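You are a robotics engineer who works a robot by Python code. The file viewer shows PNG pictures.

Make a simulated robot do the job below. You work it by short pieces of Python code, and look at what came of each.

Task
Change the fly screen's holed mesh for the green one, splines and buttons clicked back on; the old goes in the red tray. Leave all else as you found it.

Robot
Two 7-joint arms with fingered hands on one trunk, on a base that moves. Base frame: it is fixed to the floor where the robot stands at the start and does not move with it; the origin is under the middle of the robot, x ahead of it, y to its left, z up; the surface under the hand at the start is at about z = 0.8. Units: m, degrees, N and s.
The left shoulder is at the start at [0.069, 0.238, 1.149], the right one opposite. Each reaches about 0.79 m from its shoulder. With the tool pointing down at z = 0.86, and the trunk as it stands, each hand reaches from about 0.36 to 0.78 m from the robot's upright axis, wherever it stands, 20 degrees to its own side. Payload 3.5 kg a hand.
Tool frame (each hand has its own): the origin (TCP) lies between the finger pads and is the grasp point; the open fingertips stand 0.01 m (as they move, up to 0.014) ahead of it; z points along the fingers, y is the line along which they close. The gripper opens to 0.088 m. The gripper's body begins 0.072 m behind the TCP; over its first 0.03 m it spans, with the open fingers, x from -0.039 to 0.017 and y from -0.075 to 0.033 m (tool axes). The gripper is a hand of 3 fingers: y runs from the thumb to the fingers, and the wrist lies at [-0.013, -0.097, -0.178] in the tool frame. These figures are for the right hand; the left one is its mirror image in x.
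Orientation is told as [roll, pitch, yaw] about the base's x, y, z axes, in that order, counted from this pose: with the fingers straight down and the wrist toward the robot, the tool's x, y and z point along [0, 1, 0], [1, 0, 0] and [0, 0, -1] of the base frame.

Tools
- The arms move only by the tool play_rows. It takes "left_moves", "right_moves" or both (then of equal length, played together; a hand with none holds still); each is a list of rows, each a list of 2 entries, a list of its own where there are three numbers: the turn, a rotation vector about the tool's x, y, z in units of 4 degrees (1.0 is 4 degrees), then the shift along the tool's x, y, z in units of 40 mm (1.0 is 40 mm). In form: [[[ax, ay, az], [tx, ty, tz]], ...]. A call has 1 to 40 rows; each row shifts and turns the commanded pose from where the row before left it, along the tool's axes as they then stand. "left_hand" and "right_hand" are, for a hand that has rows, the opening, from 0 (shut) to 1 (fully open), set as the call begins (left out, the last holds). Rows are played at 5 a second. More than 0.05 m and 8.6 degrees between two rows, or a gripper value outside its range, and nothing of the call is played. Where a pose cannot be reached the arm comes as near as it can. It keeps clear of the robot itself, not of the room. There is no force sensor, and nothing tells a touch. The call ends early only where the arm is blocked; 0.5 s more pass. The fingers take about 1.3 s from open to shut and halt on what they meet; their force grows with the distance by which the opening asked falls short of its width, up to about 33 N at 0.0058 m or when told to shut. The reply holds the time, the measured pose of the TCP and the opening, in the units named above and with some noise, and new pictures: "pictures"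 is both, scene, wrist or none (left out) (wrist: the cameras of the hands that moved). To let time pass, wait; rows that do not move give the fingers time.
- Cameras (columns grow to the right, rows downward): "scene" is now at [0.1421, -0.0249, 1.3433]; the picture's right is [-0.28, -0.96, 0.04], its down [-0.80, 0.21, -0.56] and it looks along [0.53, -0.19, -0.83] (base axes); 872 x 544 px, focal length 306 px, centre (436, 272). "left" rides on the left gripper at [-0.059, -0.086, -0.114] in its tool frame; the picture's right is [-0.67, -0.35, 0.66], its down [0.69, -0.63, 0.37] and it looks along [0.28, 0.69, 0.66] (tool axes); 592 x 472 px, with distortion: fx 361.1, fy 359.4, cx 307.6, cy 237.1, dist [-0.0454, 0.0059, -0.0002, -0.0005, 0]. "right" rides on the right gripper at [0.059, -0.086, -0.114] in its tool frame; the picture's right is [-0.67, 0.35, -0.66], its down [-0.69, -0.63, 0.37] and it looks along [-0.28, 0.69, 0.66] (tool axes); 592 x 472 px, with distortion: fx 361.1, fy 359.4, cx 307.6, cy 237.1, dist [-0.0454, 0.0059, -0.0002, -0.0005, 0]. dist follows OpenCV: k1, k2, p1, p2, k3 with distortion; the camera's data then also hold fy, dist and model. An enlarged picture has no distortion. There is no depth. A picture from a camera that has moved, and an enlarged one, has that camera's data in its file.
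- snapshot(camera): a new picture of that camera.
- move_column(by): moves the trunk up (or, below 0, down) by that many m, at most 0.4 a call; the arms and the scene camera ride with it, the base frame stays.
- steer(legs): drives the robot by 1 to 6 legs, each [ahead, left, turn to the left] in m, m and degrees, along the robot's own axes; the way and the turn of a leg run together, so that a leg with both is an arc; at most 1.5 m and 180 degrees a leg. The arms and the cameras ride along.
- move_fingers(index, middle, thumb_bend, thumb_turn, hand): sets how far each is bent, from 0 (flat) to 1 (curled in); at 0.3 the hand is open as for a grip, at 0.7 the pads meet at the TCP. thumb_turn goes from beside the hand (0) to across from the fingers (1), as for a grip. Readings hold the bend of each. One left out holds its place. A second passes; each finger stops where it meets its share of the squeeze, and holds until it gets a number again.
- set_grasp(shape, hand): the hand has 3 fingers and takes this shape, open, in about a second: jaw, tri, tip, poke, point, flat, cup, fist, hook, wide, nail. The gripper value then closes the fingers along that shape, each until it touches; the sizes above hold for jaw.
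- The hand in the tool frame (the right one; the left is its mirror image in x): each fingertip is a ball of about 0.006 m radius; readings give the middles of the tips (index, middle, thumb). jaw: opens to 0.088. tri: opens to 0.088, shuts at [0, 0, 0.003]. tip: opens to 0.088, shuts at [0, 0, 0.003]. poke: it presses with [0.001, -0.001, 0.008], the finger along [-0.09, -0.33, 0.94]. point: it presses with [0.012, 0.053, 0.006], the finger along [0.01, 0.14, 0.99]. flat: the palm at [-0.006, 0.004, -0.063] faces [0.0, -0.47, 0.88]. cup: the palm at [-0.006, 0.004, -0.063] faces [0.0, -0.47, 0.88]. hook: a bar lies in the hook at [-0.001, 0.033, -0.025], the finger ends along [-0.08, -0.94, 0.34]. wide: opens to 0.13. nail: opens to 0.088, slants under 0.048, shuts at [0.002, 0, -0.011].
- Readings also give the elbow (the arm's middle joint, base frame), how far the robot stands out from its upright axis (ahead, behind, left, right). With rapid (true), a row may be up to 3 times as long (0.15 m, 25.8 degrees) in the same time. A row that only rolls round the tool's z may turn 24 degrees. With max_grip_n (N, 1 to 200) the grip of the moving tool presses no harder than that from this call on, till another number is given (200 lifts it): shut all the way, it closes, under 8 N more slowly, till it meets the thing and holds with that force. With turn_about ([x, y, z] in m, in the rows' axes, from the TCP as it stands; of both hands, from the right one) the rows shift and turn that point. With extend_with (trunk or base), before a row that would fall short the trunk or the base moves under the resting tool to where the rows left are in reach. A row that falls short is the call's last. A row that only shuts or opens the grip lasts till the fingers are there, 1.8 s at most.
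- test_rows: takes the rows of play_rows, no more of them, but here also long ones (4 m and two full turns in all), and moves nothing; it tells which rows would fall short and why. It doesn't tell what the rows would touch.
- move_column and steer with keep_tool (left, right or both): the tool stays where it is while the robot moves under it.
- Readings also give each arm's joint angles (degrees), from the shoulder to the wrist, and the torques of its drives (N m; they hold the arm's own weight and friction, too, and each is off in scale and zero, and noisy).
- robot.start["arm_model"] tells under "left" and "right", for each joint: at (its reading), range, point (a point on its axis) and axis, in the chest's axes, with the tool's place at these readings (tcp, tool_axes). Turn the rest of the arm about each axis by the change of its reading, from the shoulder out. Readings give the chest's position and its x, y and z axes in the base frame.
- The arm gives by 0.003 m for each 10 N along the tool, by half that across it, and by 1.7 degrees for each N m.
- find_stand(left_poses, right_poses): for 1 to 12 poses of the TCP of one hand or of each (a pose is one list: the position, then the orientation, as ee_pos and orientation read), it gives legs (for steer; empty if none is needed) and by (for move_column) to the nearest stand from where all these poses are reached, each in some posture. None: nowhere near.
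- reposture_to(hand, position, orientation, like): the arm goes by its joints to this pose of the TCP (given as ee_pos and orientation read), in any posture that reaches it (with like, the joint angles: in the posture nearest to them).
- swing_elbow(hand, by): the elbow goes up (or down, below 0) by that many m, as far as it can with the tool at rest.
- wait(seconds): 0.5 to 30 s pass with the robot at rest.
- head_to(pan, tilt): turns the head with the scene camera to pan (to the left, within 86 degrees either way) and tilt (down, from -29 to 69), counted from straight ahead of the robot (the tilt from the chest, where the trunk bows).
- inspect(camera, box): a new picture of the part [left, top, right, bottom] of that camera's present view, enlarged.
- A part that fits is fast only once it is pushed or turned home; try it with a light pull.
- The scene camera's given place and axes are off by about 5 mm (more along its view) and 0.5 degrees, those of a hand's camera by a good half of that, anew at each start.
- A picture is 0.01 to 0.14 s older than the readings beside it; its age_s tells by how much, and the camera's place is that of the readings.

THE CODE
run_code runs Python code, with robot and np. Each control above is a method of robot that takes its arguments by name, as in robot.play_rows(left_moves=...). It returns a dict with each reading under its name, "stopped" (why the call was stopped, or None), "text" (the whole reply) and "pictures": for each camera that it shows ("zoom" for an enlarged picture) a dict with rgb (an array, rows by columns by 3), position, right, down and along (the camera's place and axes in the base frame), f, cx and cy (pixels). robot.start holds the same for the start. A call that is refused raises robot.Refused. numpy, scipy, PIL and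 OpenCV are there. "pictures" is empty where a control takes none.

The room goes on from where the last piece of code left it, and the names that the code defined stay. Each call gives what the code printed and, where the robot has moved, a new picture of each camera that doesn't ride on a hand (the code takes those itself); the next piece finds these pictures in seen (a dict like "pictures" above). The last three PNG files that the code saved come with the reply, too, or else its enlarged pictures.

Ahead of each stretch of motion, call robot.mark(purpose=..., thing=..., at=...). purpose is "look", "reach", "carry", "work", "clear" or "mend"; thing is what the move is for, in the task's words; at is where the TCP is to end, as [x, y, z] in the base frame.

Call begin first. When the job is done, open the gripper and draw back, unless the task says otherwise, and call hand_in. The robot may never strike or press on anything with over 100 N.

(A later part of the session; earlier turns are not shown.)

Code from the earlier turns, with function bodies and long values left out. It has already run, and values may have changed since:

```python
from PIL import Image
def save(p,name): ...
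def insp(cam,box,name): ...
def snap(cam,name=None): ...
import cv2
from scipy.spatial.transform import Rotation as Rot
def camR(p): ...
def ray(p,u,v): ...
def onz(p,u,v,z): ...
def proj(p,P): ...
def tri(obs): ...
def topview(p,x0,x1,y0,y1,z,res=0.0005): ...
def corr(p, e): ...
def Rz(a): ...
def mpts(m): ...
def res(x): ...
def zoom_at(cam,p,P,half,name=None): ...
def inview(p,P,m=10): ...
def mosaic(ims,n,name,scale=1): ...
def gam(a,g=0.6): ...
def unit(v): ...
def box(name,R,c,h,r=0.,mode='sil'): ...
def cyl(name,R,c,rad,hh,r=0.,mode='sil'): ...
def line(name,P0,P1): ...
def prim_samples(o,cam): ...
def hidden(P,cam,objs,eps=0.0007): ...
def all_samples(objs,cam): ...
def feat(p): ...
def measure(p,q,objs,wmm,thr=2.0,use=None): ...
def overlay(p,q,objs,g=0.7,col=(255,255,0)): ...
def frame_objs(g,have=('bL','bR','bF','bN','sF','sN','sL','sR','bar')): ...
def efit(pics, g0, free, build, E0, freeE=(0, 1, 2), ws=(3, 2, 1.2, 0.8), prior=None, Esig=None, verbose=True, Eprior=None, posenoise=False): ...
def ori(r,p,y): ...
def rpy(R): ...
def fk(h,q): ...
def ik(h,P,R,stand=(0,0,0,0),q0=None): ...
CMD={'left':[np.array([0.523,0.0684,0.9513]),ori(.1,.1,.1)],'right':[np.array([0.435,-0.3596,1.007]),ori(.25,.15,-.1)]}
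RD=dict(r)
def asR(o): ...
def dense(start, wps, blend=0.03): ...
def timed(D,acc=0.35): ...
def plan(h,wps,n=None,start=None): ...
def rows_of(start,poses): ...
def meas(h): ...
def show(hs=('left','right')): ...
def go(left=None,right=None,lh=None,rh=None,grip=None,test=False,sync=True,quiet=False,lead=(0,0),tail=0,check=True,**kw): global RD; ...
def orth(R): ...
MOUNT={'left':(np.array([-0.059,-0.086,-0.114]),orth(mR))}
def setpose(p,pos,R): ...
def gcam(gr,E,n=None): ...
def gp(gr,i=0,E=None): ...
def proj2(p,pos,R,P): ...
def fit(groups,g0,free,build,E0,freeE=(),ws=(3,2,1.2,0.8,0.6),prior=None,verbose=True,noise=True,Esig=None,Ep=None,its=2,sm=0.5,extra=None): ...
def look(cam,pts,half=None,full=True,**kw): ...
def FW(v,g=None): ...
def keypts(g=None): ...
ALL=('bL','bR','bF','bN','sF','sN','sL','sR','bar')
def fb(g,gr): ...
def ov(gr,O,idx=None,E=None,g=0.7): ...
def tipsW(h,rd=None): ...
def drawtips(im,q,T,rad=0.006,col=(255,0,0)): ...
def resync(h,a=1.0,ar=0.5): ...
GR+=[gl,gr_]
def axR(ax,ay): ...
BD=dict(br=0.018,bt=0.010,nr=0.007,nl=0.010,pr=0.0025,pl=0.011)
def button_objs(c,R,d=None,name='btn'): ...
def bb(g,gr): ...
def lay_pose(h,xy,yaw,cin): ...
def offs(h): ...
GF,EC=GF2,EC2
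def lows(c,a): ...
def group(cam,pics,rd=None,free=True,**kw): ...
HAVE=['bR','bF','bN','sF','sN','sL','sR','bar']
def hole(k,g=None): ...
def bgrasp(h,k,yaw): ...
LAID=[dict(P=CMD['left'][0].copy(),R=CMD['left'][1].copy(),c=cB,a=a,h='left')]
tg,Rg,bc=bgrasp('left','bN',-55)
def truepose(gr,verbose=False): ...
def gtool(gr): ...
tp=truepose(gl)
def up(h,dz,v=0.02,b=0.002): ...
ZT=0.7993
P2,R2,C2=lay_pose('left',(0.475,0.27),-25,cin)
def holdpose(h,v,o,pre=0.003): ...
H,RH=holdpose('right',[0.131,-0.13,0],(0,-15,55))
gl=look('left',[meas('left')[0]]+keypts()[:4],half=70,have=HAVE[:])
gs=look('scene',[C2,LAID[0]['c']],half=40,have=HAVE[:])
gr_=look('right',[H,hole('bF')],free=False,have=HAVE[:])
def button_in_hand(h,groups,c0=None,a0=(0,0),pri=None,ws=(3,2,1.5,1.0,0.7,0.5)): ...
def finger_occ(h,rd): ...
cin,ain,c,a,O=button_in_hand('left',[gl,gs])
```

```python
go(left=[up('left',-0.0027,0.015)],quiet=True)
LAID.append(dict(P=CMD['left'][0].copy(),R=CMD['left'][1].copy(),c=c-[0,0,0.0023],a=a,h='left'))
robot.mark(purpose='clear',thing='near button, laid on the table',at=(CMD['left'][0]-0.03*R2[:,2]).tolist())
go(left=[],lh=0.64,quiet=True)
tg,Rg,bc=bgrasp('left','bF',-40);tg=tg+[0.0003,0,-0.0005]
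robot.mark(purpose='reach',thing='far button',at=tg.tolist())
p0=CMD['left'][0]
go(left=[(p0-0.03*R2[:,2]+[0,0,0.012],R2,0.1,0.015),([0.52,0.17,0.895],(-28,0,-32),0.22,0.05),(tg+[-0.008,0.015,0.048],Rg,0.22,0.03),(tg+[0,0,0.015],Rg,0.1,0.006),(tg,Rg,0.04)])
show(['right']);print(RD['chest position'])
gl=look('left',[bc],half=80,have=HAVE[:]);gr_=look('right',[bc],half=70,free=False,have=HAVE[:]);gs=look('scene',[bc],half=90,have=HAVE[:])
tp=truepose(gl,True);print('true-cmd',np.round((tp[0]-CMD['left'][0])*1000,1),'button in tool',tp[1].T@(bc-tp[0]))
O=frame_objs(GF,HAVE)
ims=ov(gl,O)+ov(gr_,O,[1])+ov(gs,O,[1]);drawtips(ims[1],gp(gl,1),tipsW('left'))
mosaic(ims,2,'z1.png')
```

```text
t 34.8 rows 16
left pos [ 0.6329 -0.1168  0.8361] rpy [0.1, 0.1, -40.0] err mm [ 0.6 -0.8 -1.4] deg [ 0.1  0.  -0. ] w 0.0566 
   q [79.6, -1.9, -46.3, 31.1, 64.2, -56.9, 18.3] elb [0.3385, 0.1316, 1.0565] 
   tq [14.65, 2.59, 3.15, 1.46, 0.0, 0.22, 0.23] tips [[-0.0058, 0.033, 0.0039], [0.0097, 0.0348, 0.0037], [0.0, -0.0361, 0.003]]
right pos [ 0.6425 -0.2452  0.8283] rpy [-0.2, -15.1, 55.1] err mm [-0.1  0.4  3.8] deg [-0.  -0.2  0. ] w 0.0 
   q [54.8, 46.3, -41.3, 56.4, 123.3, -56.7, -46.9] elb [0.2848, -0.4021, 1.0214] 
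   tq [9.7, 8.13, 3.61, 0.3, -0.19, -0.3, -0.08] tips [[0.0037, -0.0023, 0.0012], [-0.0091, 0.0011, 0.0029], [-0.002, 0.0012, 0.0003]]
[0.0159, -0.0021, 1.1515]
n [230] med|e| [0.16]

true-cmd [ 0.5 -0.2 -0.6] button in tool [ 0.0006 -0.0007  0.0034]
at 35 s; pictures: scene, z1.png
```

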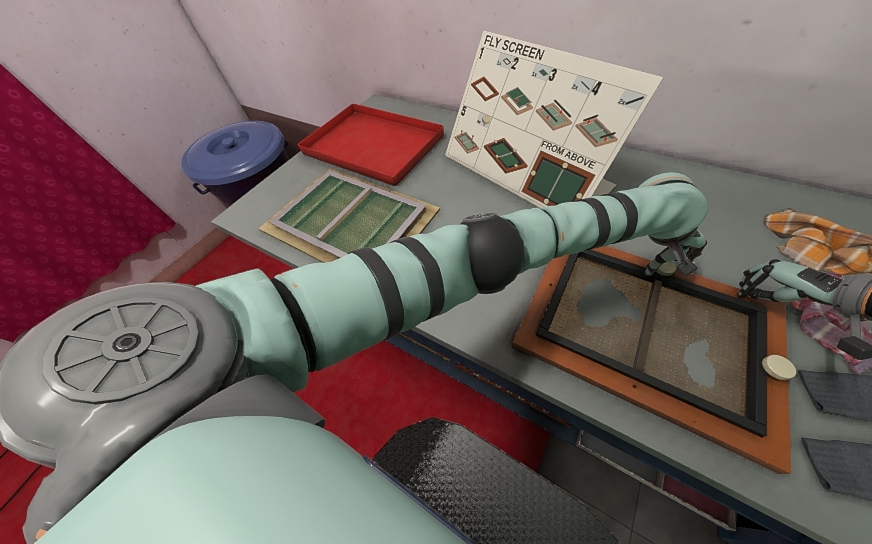

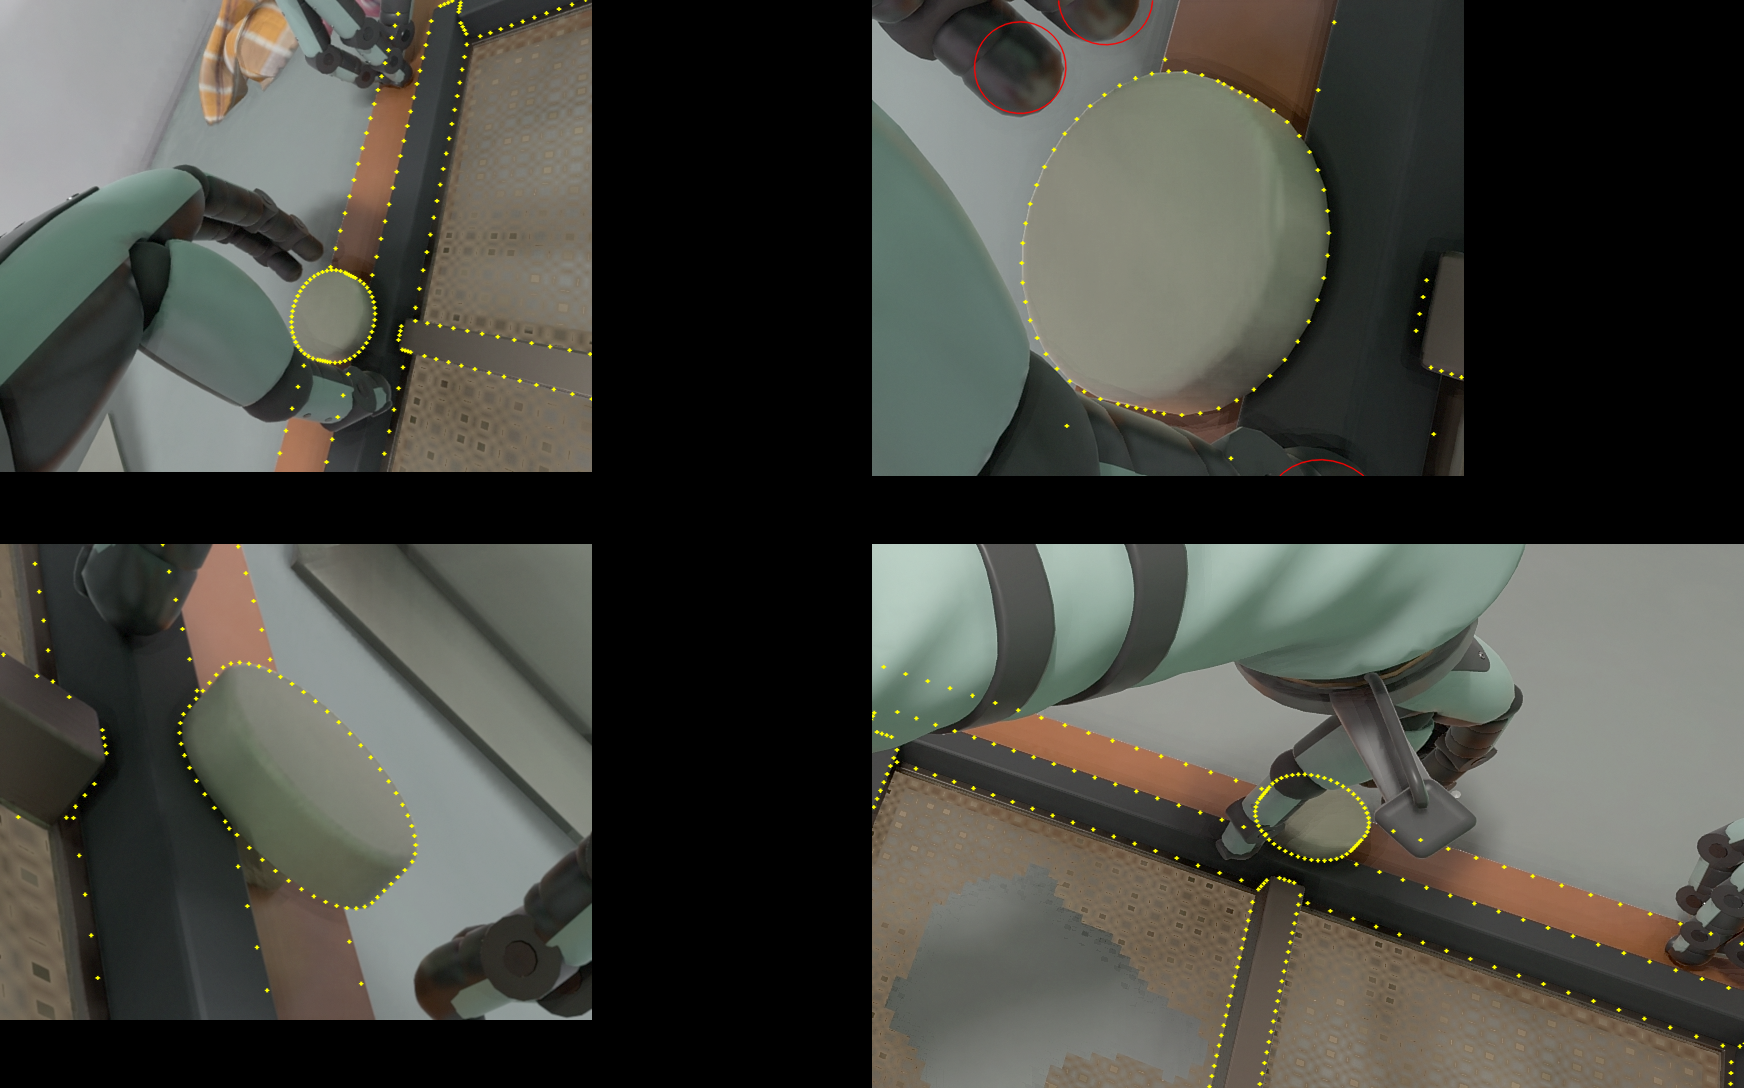

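```python
GR+=[gl,gr_]
robot.mark(purpose='work',thing='far button: grip and pull out',at=(tg+[0,0,0.03]).tolist())
go(left=[up('left',0.0008,0.004)],lh=0.0,grip=26,quiet=True,tail=4);show(['left'])
go(left=[up('left',0.011,0.015),up('left',0.03,0.05)],right=[up('right',-0.0035,0.02)],lead=(1,0))
HAVE.remove('bF')
gl=look('left',[meas('left')[0]],half=70,have=HAVE[:]);gr_=look('right',[meas('left')[0]-[0,0,0.01]],half=70,free=False,have=HAVE[:])
cin,ain,c,a,O=button_in_hand('left',[gl,gr_])
mosaic(ov(gl,O)+ov(gr_,O),2,'z1.png')
```

```text
left pos [ 0.6317 -0.1174  0.8403] rpy [0.2, 0.1, -40.2] err mm [-0.6 -1.4  2. ] deg [ 0.2 -0.1 -0.2] w 0.0224 
   q [79.7, -1.9, -46.3, 31.2, 64.4, -57.0, 18.2] elb [0.3394, 0.131, 1.0553] 
   tq [13.06, 5.24, 2.33, 0.18, -0.5, -0.57, 0.16] tips [[-0.0008, 0.0156, 0.003], [0.0092, 0.0159, 0.0033], [-0.0008, -0.024, 0.0014]]
t 40.0 rows 7
left pos [ 0.6328 -0.1161  0.8692] rpy [0.1, 0.2, -40.0] err mm [ 0.5 -0.1  0.9] deg [ 0.2  0.1 -0. ] w 0.0219 
   q [80.5, 0.4, -45.2, 36.9, 65.0, -62.7, 22.6] elb [0.3398, 0.1441, 1.0597] 
   tq [15.3, 2.37, 3.58, 1.71, -0.09, 0.21, 0.2] tips [[-0.0053, 0.0137, 0.0034], [0.01, 0.0151, 0.0038], [0.0002, -0.0249, 0.0014]]
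right pos [ 0.6427 -0.2449  0.8281] rpy [-0.2, -15.2, 55.1] err mm [0.1 0.7 7.1] deg [ 0.1 -0.3  0. ] w 0.0 
   q [54.8, 46.0, -41.1, 55.9, 123.4, -56.8, -47.3] elb [0.2861, -0.403, 1.0221] 
   tq [6.22, 7.22, 1.45, -1.23, -0.99, -0.82, -0.15] tips [[0.0037, -0.0023, 0.0012], [-0.0091, 0.0011, 0.0029], [-0.002, 0.0012, 0.0003]]
n [185, 379] med|e| [0.18, 0.2]
x=0.0033(0.0002) y=-0.0048(0.0003) z=0.0051(0.0003) ax=0.0034(0.0081) ay=-0.0057(0.0064)
in tool [ 0.0033 -0.0048  0.0051] [ 0.0057  0.0034 -1.    ] true-cmd [ 1.  -1.2  0.5]
at 40 s; pictures: scene, z1.png
```

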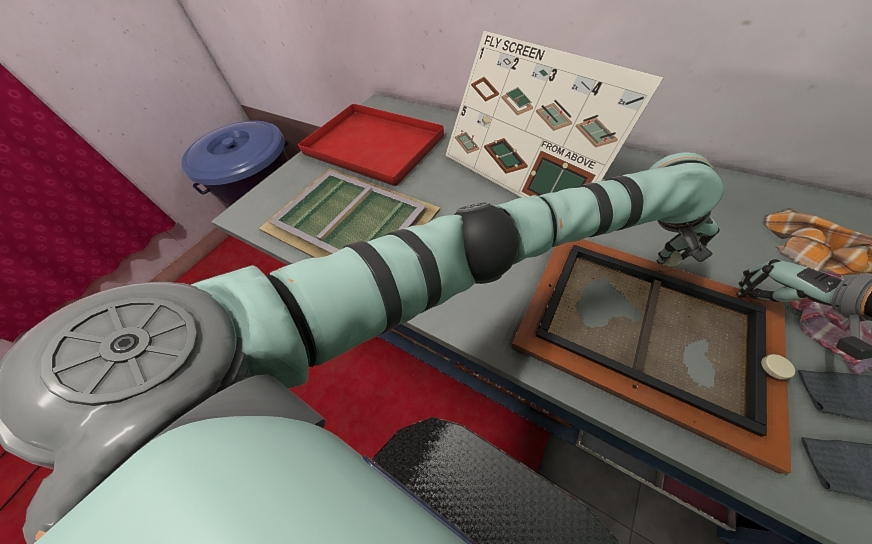

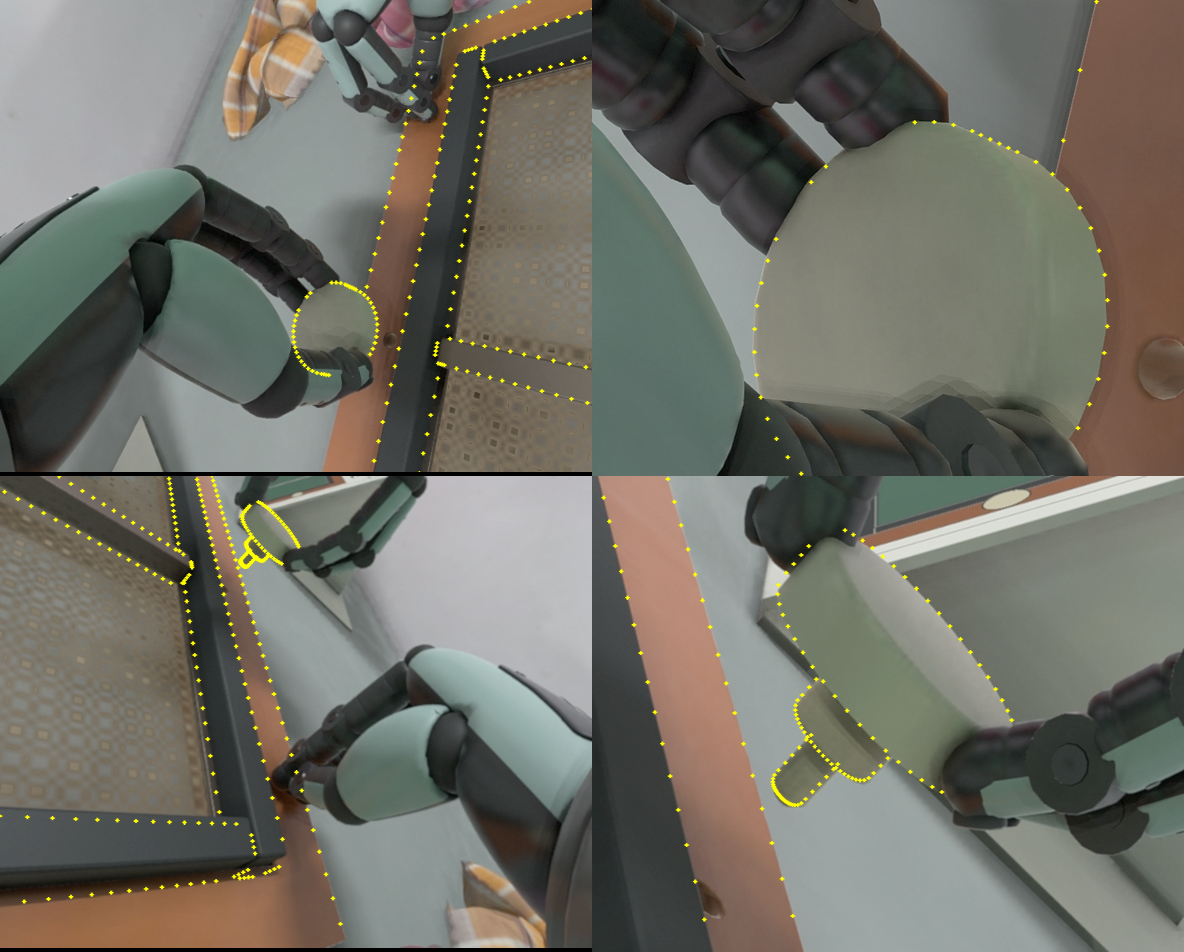

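```python
P3,R3,C3=lay_pose('left',(0.565,0.262),-22,cin)
tgR,RgR,bcR=bgrasp('right','bR',-4)
robot.mark(purpose='carry',thing='far button to the free table; right hand to the right button',at=P3.tolist())
go(left=[([0.60,-0.03,0.895],(-5,0,-38),0.2,0.04),([0.565,0.17,0.885],(-42,0,-26),0.22,0.04),(P3+[0,0,0.035],R3,0.2,0.02),(P3+[0,0,0.008],R3,0.08,0.003),(P3,R3,0.025)],
   right=[up('right',0.05,0.12,0.02),(tgR+[0.03,0.01,0.06],(0,-3,8),0.2,0.025),(tgR+[0,0,0.03],RgR,0.1)],grip=14)
gl=look('left',[meas('left')[0]]+keypts()[:4],half=70,have=HAVE[:]);gs=look('scene',[C3,LAID[1]['c']],half=40,have=HAVE[:]);gs2=look('scene',keypts(),have=HAVE[:]);gr_=look('right',keypts(),have=HAVE[:])
def refit_frame(groups,ws=(5,4,3,2,1.2,0.8,0.6),verbose=2):
    global GF
    old=dict(GF);GF,_=fit(groups,GF,['cx','cy','yaw'],fb,EC,ws=ws,verbose=verbose);print('frame moved mm',np.round([(GF['cx']-old['cx'])*1000,(GF['cy']-old['cy'])*1000],1),'deg',round(np.degrees(GF['yaw']-old['yaw']),2))
refit_frame([gl,gs2,gr_])
gs['n']=gs2['n'].copy()
cin,ain,c,a,O=button_in_hand('left',[gl,gs],cin);print(lows(c,a))
O+=button_objs(LAID[1]['c'],Rot.align_vectors([LAID[1]['a']],[[0,0,1]])[0].as_matrix())
mosaic(ov(gs,O,[1,2])+ov(gl,O,[0])+ov(gr_,O,[0]),2,'z1.png')
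```

```text
t 43.5 rows 15
left pos [0.5716 0.2629 0.8214] rpy [-52.0, 0.2, -22.0] err mm [ 1.4  0.8 -0.6] deg [-0.1  0.3  0. ] w 0.0236 
   q [42.6, 39.9, -14.7, 50.3, 129.4, -84.3, 2.8] elb [0.2551, 0.3988, 0.9721] 
   tq [11.85, 8.61, 3.43, 1.61, 0.25, 0.23, 0.21] tips [[-0.0053, 0.0137, 0.0034], [0.0101, 0.0138, 0.0038], [-0.0023, -0.0254, 0.0029]]
right pos [ 0.5123 -0.2911  0.8692] rpy [-0.2, -0.2, -3.9] err mm [-1.1  0.9  1.2] deg [-0.2 -0.2  0.1] w 0.0 
   q [52.1, 74.9, -57.0, 115.5, 61.9, -72.5, 88.2] elb [0.216, -0.499, 1.1057] 
   tq [9.28, 7.62, 6.74, 0.04, -0.07, -0.04, -0.08] tips [[0.0037, -0.0023, 0.0012], [-0.0091, 0.0011, 0.0029], [-0.002, 0.0012, 0.0003]]
n [414, 1595, 336] med|e| [0.1, 0.15, 0.14]
cx=0.5077(0.0004) cy=-0.1181(0.0004) yaw=0.0349(0.0009)
left [ 0.38  0.25 -0.5 ] [ 0.01 -0.02  0.08]
scene [-0.1   0.1  -0.09] [0.01 0.02 0.01]
right [-0.18 -0.45  0.7 ] [-0.05  0.01 -0.02]
frame moved mm [-0.8  0.6] deg 0.4
n [485, 983] med|e| [0.09, 0.29]
x=0.0021(0.0002) y=-0.0051(0.0002) z=0.0056(0.0002) ax=-0.0076(0.0077) ay=-0.0092(0.0085)
in tool [ 0.0021 -0.0051  0.0056] [ 0.0092 -0.0076 -0.9999] true-cmd [ 1.1  0.7 -0.7]
(np.float64(0.7993690936531413), np.float64(0.7996609319215505))
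at 43 s; pictures: scene, z1.png
```

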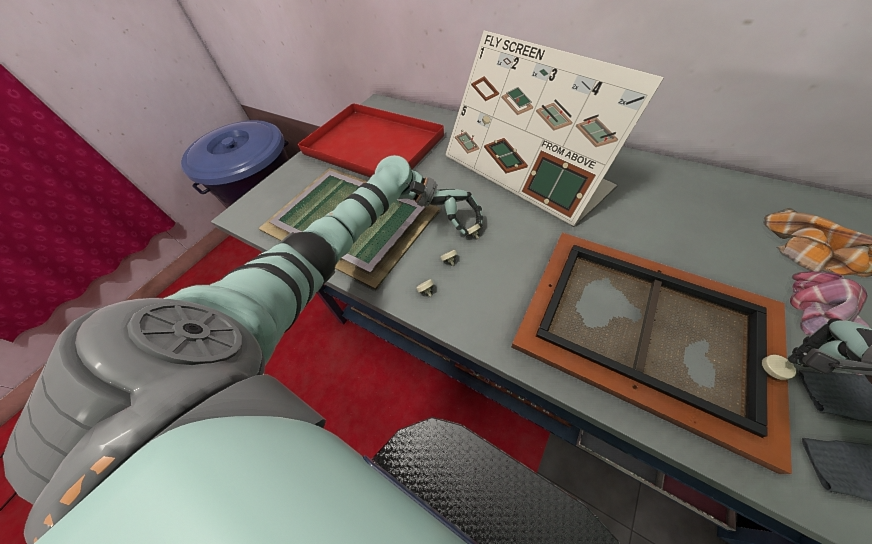

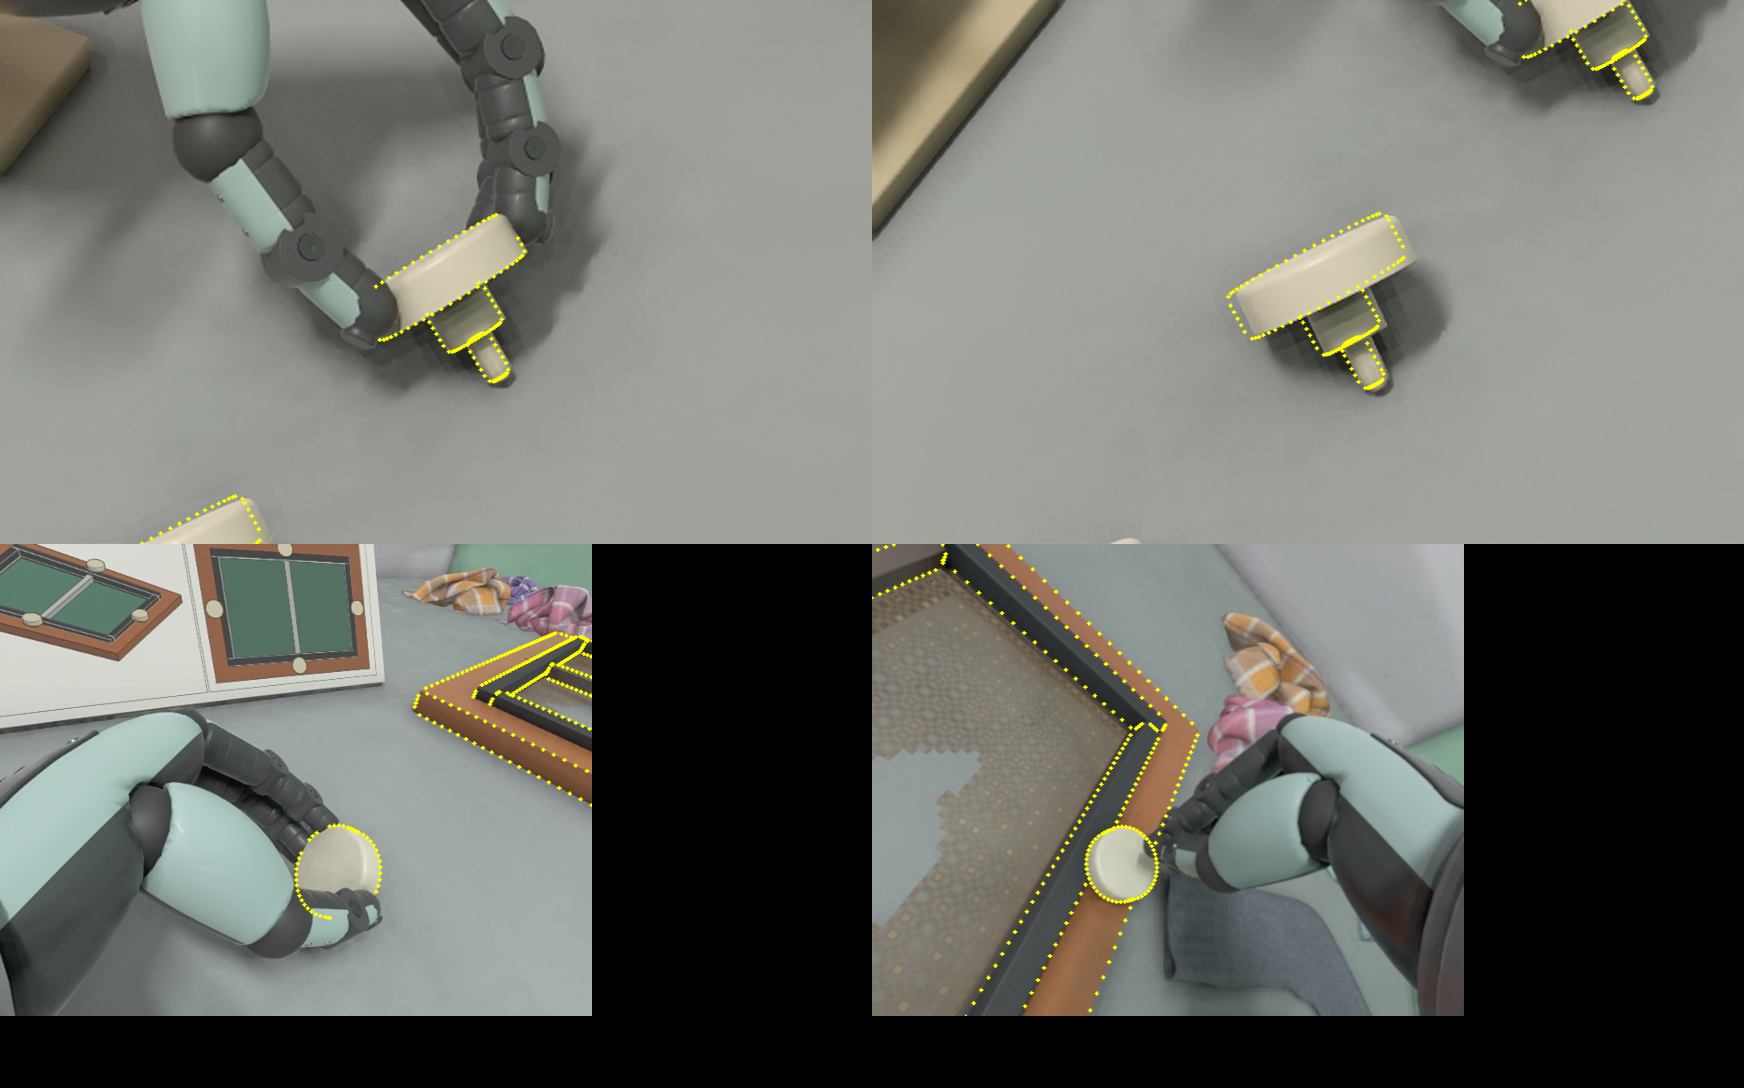

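```python
LAID.append(dict(P=CMD['left'][0].copy(),R=CMD['left'][1].copy(),c=c,a=a,h='left'))
CMD['right'][0]=CMD['right'][0]+[-0.0004,0.0,0.0008]
p0=CMD['left'][0]
robot.mark(purpose='clear',thing='far button, laid on the table',at=(p0-0.03*R3[:,2]+[0,0,0.03]).tolist())
go(left=[(p0-0.025*R3[:,2]+[0,0,0.008],R3,0.1,0.012),([0.56,0.25,0.875],(-42,0,-28),0.15)],right=[],lh=0.64,rh=0.64,lead=(4,0),quiet=True)
tgR,RgR,bcR=bgrasp('right','bR',-4);tgR=tgR+[0,0,-0.0003]
H,RH=holdpose('left',[-0.002,0,GF['barh']],(0,0,-88))
robot.mark(purpose='reach',thing='right button; left hand to the middle bar to hold the screen',at=tgR.tolist())
go(left=[([0.53,0.05,0.90],(-15,0,-62),0.22,0.05),(H+[0,0.008,0.05],RH,0.2,0.025),(H+[0,0,0.01],RH,0.08,0.003),(H,RH,0.025)],right=[(tgR,RgR,0.04)],lh=0,lead=(0,10))
gr_=look('right',[bcR],half=80,have=HAVE[:]);gl=look('left',[bcR,H],half=70,free=False,have=HAVE[:])
tp=truepose(gr_,True);print('true-cmd',np.round((tp[0]-CMD['right'][0])*1000,1),'button in tool',tp[1].T@(bcR-tp[0]))
O=frame_objs(GF,HAVE)
ims=ov(gr_,O)+ov(gl,O);drawtips(ims[1],gp(gr_,1),tipsW('right'))
mosaic(ims,3,'z1.png')
```

```text
t 50.2 rows 15
left pos [ 0.5052 -0.1195  0.8332] rpy [0.2, -0.2, -88.1] err mm [-0.5 -1.3  4.2] deg [-0.2 -0.2 -0.1] w 0.0 
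   q [64.9, 7.0, -44.6, 63.4, 88.9, -79.0, -15.4] elb [0.3236, 0.2007, 0.9915] 
   tq [10.01, 1.35, 1.87, -0.06, -0.42, -0.12, 0.15] tips [[-0.0047, -0.0009, 0.0024], [0.0103, -0.0001, 0.0025], [0.0022, -0.0015, 0.001]]
right pos [ 0.5133 -0.2912  0.8372] rpy [-0.1, -0.1, -3.9] err mm [-0.5  0.2 -0.5] deg [-0.1 -0.1  0.1] w 0.0566 
   q [49.3, 71.7, -58.0, 112.5, 56.7, -69.9, 88.0] elb [0.2199, -0.4905, 1.0866] 
   tq [8.82, 8.0, 6.63, 0.52, -0.11, -0.07, -0.07] tips [[0.0058, 0.034, 0.0038], [-0.01, 0.0338, 0.0027], [-0.0001, -0.0357, 0.0023]]
n [260] med|e| [0.14]

true-cmd [-0.5 -0.3 -0.3] button in tool [-0.0007  0.0005  0.0039]
at 50 s; pictures: scene, z1.png
```

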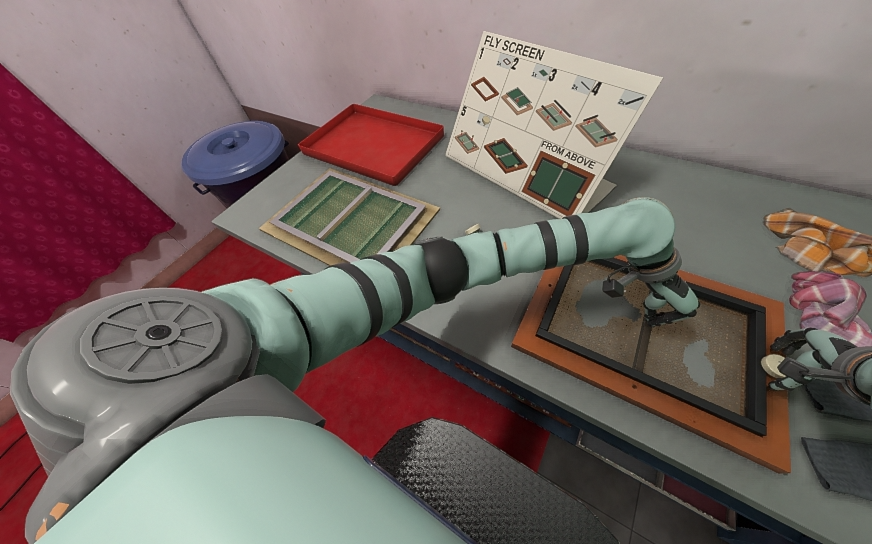

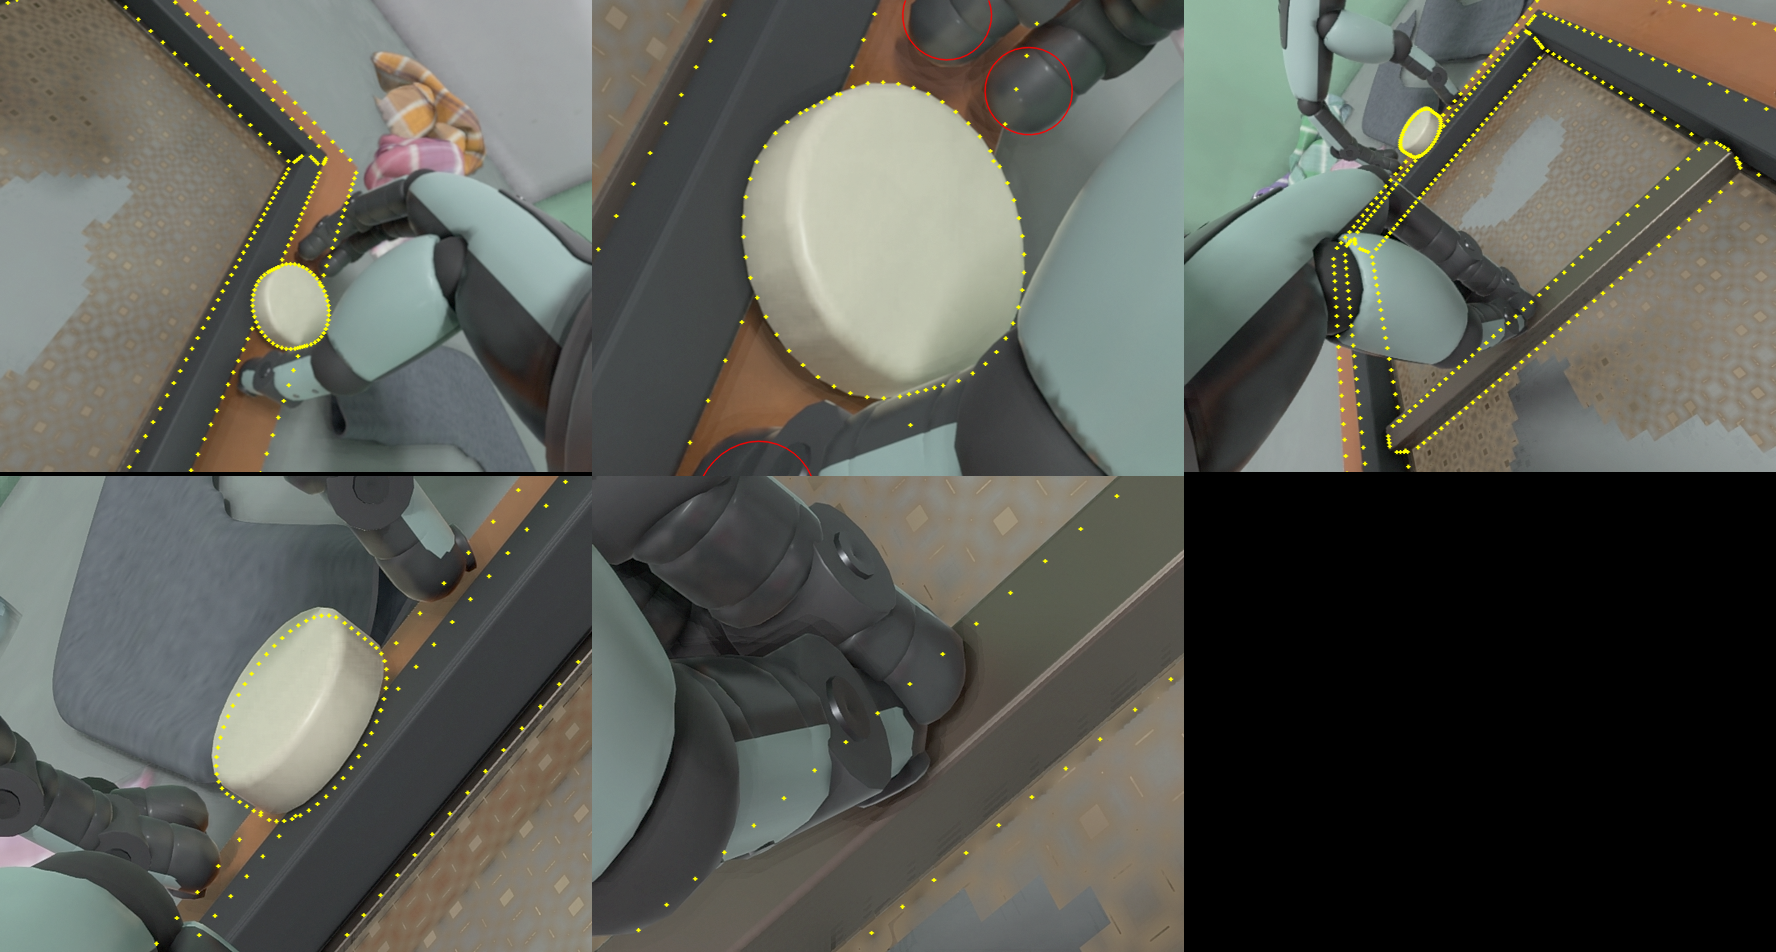

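```python
robot.mark(purpose='work',thing='right button: grip and pull out',at=(tgR+[0,0,0.03]).tolist())
go(right=[],rh=0.0,grip=26,quiet=True);show(['right'])
go(right=[up('right',0.011,0.015),up('right',0.03,0.05)],left=[up('left',-0.0035,0.02)],lead=(0,1))
HAVE.remove('bR')
gr_=look('right',[meas('right')[0]],half=70,have=HAVE[:]);gl=look('left',[meas('right')[0]-[0,0,0.01]],half=60,free=False,have=HAVE[:])
truepose(gl)
cin,ain,c,a,O=button_in_hand('right',[gl,gr_])
mosaic(ov(gl,O)+ov(gr_,O),2,'z1.png')
for xy,yaw in(((0.70,-0.26),-25),((0.705,-0.255),-35),((0.70,-0.26),-15)):
    P4,R4,C4=lay_pose('right',xy,yaw,cin);q,e,el=ik('right',P4,R4,q0=np.array(RD['right_joint angles']));print(xy,yaw,np.round(q),round(e,1),np.round(el,2))
T=topview(gp(gs2),0.55,0.95,-0.5,0.15,ZT,0.001)
for y in np.arange(-0.5,0.16,0.05):
    u=int((0.15-y)/0.001); cv2.line(T,(u,0),(u,T.shape[0]),(255,255,0),1); cv2.putText(T,'%.2f'%y,(u+2,12),0,0.4,(0,0,255))
for x in np.arange(0.55,0.96,0.05):
    v=int((0.95-x)/0.001); cv2.line(T,(0,v),(T.shape[1],v),(255,255,0),1); cv2.putText(T,'%.2f'%x,(2,v-2),0,0.4,(0,0,255))
Image.fromarray(T).save('top.png')
```

```text
right pos [ 0.5135 -0.2911  0.8376] rpy [-0.1, -0.2, -3.9] err mm [-0.3  0.3 -0.1] deg [-0.1 -0.2  0.1] w 0.0243 
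   q [49.3, 71.7, -58.0, 112.5, 56.7, -70.0, 88.0] elb [0.2199, -0.4905, 1.0866] 
   tq [8.59, 8.36, 6.11, 0.07, -0.01, -0.37, -0.06] tips [[0.0047, 0.0199, 0.0029], [-0.0097, 0.019, 0.0026], [0.0001, -0.0202, 0.0023]]
t 54.5 rows 7
left pos [ 0.5048 -0.1199  0.8328] rpy [0.2, -0.3, -88.1] err mm [-0.9 -1.7  7.3] deg [-0.3 -0.2 -0.1] w 0.0 
   q [64.8, 6.9, -44.7, 63.4, 88.7, -78.8, -15.5] elb [0.3236, 0.2007, 0.9915] 
   tq [6.57, 1.36, -0.22, -1.35, -0.59, -0.78, 0.07] tips [[-0.004, -0.003, 0.0014], [0.0103, -0.0001, 0.0025], [0.0027, -0.002, 0.0012]]
right pos [ 0.5133 -0.2904  0.8688] rpy [-0.2, -0.1, -3.9] err mm [-0.5  1.   1.1] deg [-0.2 -0.1  0.1] w 0.0231 
   q [51.9, 74.3, -56.6, 114.8, 62.1, -72.6, 87.6] elb [0.2191, -0.4967, 1.103] 
   tq [9.53, 7.8, 6.67, 0.19, -0.13, -0.06, -0.03] tips [[0.0044, 0.0198, 0.0031], [-0.0097, 0.019, 0.0026], [0.0001, -0.0202, 0.0023]]
n [516, 262] med|e| [0.18, 0.17]
x=-0.0008(0.0002) y=-0.0006(0.0002) z=0.0038(0.0001) ax=0.0078(0.0060) ay=0.0272(0.0060)
in tool [-0.0008 -0.0006  0.0038] [-0.0272  0.0078 -0.9996] true-cmd [ 0.4 -0.1  0.4]
(0.7, -0.26) -25 [ 70.  51. -91.  56.  60.   5.  97.] 0.0 [ 0.31 -0.4   1.07]
(0.705, -0.255) -35 [ 48.  42. -40.  62.  43. -24.  94.] 0.0 [ 0.27 -0.39  0.98]
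(0.7, -0.26) -15 [ 54.  40. -40.  43. 122. -33.  10.] 0.0 [ 0.29 -0.38  1.  ]
at 55 s; pictures: scene, z1.png, top.png
```

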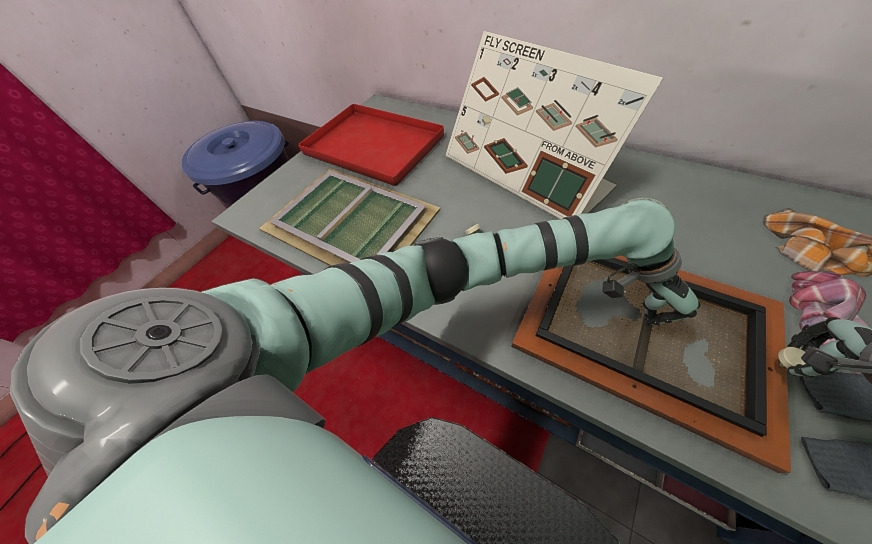

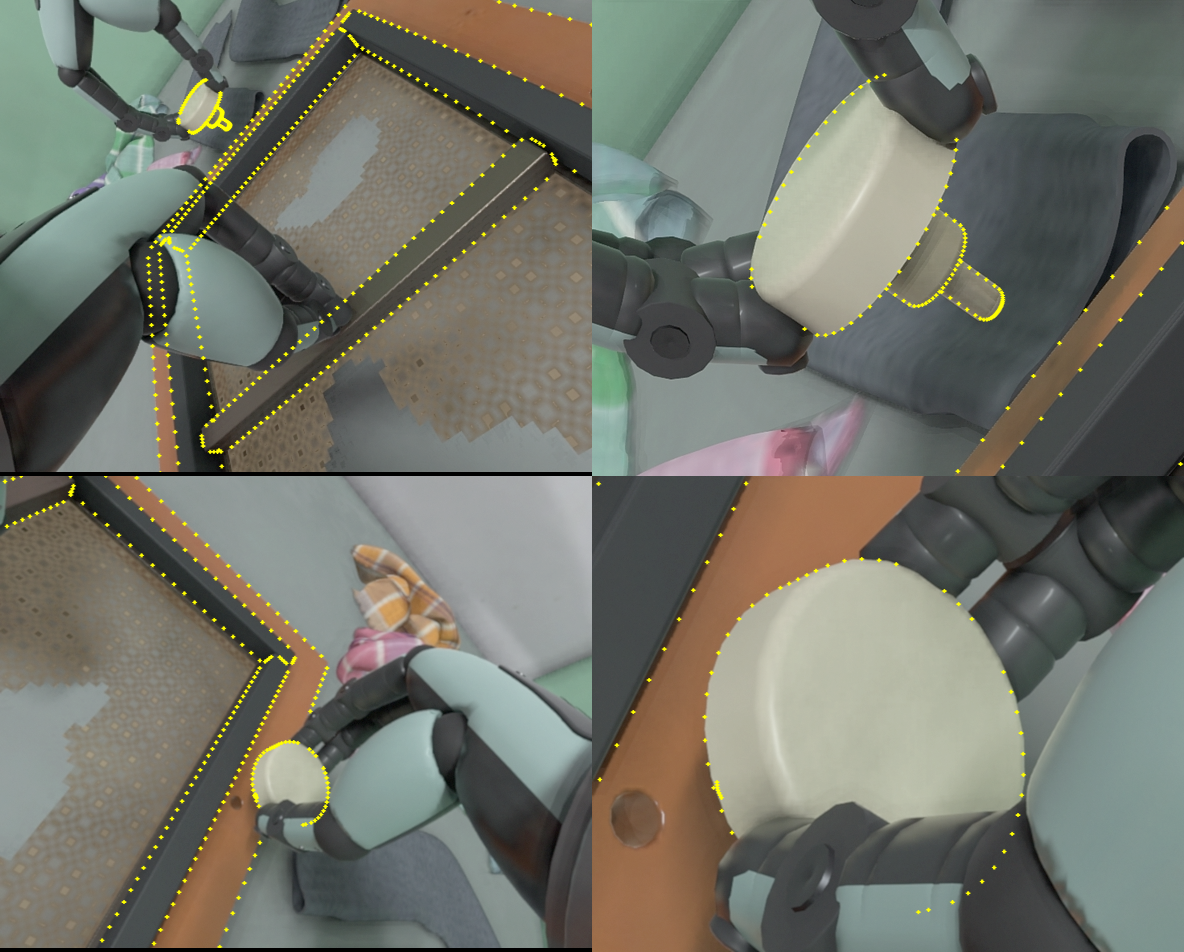

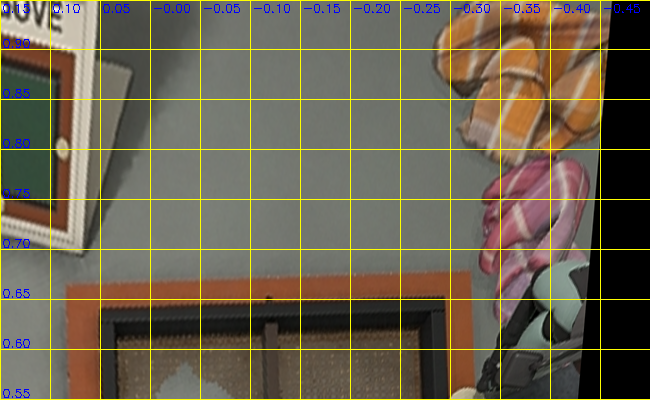

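```python
for xy,yaw in(((0.71,-0.215),-8),((0.71,-0.215),-14),((0.712,-0.215),-20),((0.712,-0.21),-30)):
    P4,R4,C4=lay_pose('right',xy,yaw,cin);q,e,el=ik('right',P4,R4,q0=np.array([54,40,-40,43,122,-33,10.]));print(xy,yaw,np.round(q),round(e,1),np.round(el,2))
P4,R4,C4=lay_pose('right',(0.71,-0.215),-8,cin)
wp=[([0.57,-0.27,0.895],(8,0,-4),0.2,0.04),(P4+[-0.02,0,0.065],(45,0,-7),0.2,0.03),(P4+[0,0,0.03],R4,0.12,0.015),(P4+[0,0,0.008],R4,0.08,0.003),(P4,R4,0.025)]
go(right=wp,test=True)
```

```text
(0.71, -0.215) -8 [ 59.  29. -26.  28. 118. -46.   2.] 0.0 [ 0.32 -0.33  1.01]
(0.71, -0.215) -14 [ 55.  35. -37.  42. 112. -33.  15.] 0.0 [ 0.3  -0.35  1.  ]
(0.712, -0.215) -20 [ 56.  39. -48.  49. 101. -21.  33.] 0.0 [ 0.3  -0.37  1.  ]
(0.712, -0.21) -30 [ 51.  38. -43.  59.  49. -23.  87.] 0.0 [ 0.29 -0.37  0.99]
TEST 13 every row is in reach
right fingertips at the last pose, as now bent (base frame): [[0.731, -0.215, 0.821], [0.728, -0.224, 0.81], [0.691, -0.213, 0.818]]
at 55 s; pictures: scene
```

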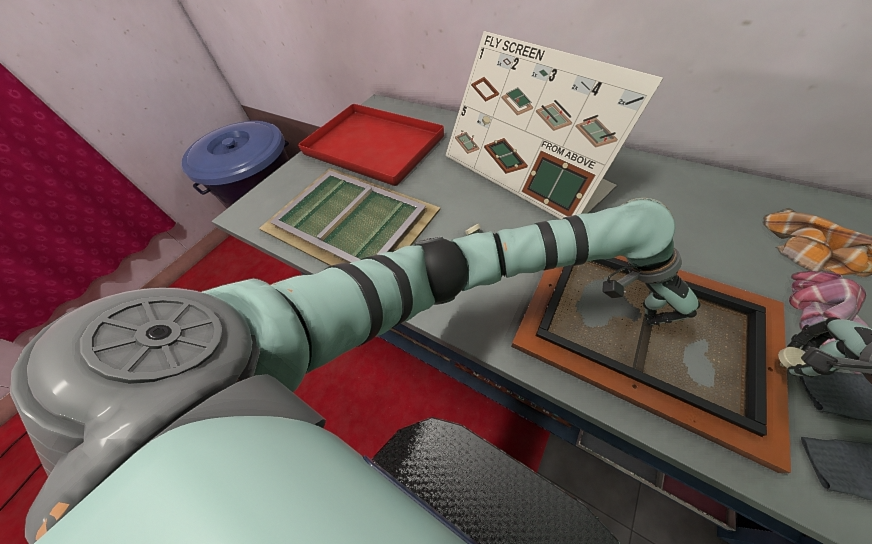

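```python
P4,R4,C4=lay_pose('right',(0.71,-0.213),-10,cin)
robot.mark(purpose='carry',thing='right button to the free table behind the frame',at=P4.tolist())
go(right=[([0.57,-0.27,0.895],(8,0,-4),0.2,0.04),(P4+[-0.02,0,0.065],(45,0,-9),0.2,0.03),(P4+[0,0,0.03],R4,0.12,0.012),(P4+[0,0,0.010],R4,0.06)],left=[up('left',0.0045,0.02)],grip=14,sync=False)
gr_=look('right',[meas('right')[0]],half=70,have=HAVE[:]);gs=look('scene',[C4,C4+[-0.06,-0.08,0.02]],half=60,have=HAVE[:]);gl=look('left',[C4+[-0.03,-0.05,0.02]],half=120,free=False,have=HAVE[:])
mosaic([gam(p['rgb']) for p in gs['pics'][1:]+gr_['pics'][:1]+gl['pics'][:1]],2,'z1.png')
```

```text
t 58.1 rows 12
left pos [ 0.5075 -0.119   0.8315] rpy [0.1, -0.3, -88.1] err mm [ 1.8 -0.8  1.5] deg [-0.3 -0.1 -0.1] w 0.0 
   q [64.7, 6.7, -44.7, 63.2, 88.6, -78.6, -15.7] elb [0.3255, 0.1968, 0.9938] 
   tq [11.18, 1.51, 2.84, 0.23, -0.19, -0.24, 0.17] tips [[-0.0046, -0.0025, 0.0019], [0.009, 0.0005, 0.0019], [0.0019, 0.0004, 0.0002]]
right pos [ 0.7103 -0.2145  0.8292] rpy [51.3, -0.1, -10.0] err mm [ 0.1  1.  -0. ] deg [-0.5 -0.  -0. ] w 0.0257 
   q [56.3, 33.5, -32.3, 39.4, 113.2, -39.5, 11.8] elb [0.3054, -0.3478, 1.0] 
   tq [13.32, 7.26, 3.81, 2.36, 0.37, 0.2, -0.06] tips [[0.0051, 0.0191, 0.0037], [-0.0093, 0.0187, 0.0028], [0.0007, -0.0223, 0.0035]]
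at 58 s; pictures: scene, z1.png
```

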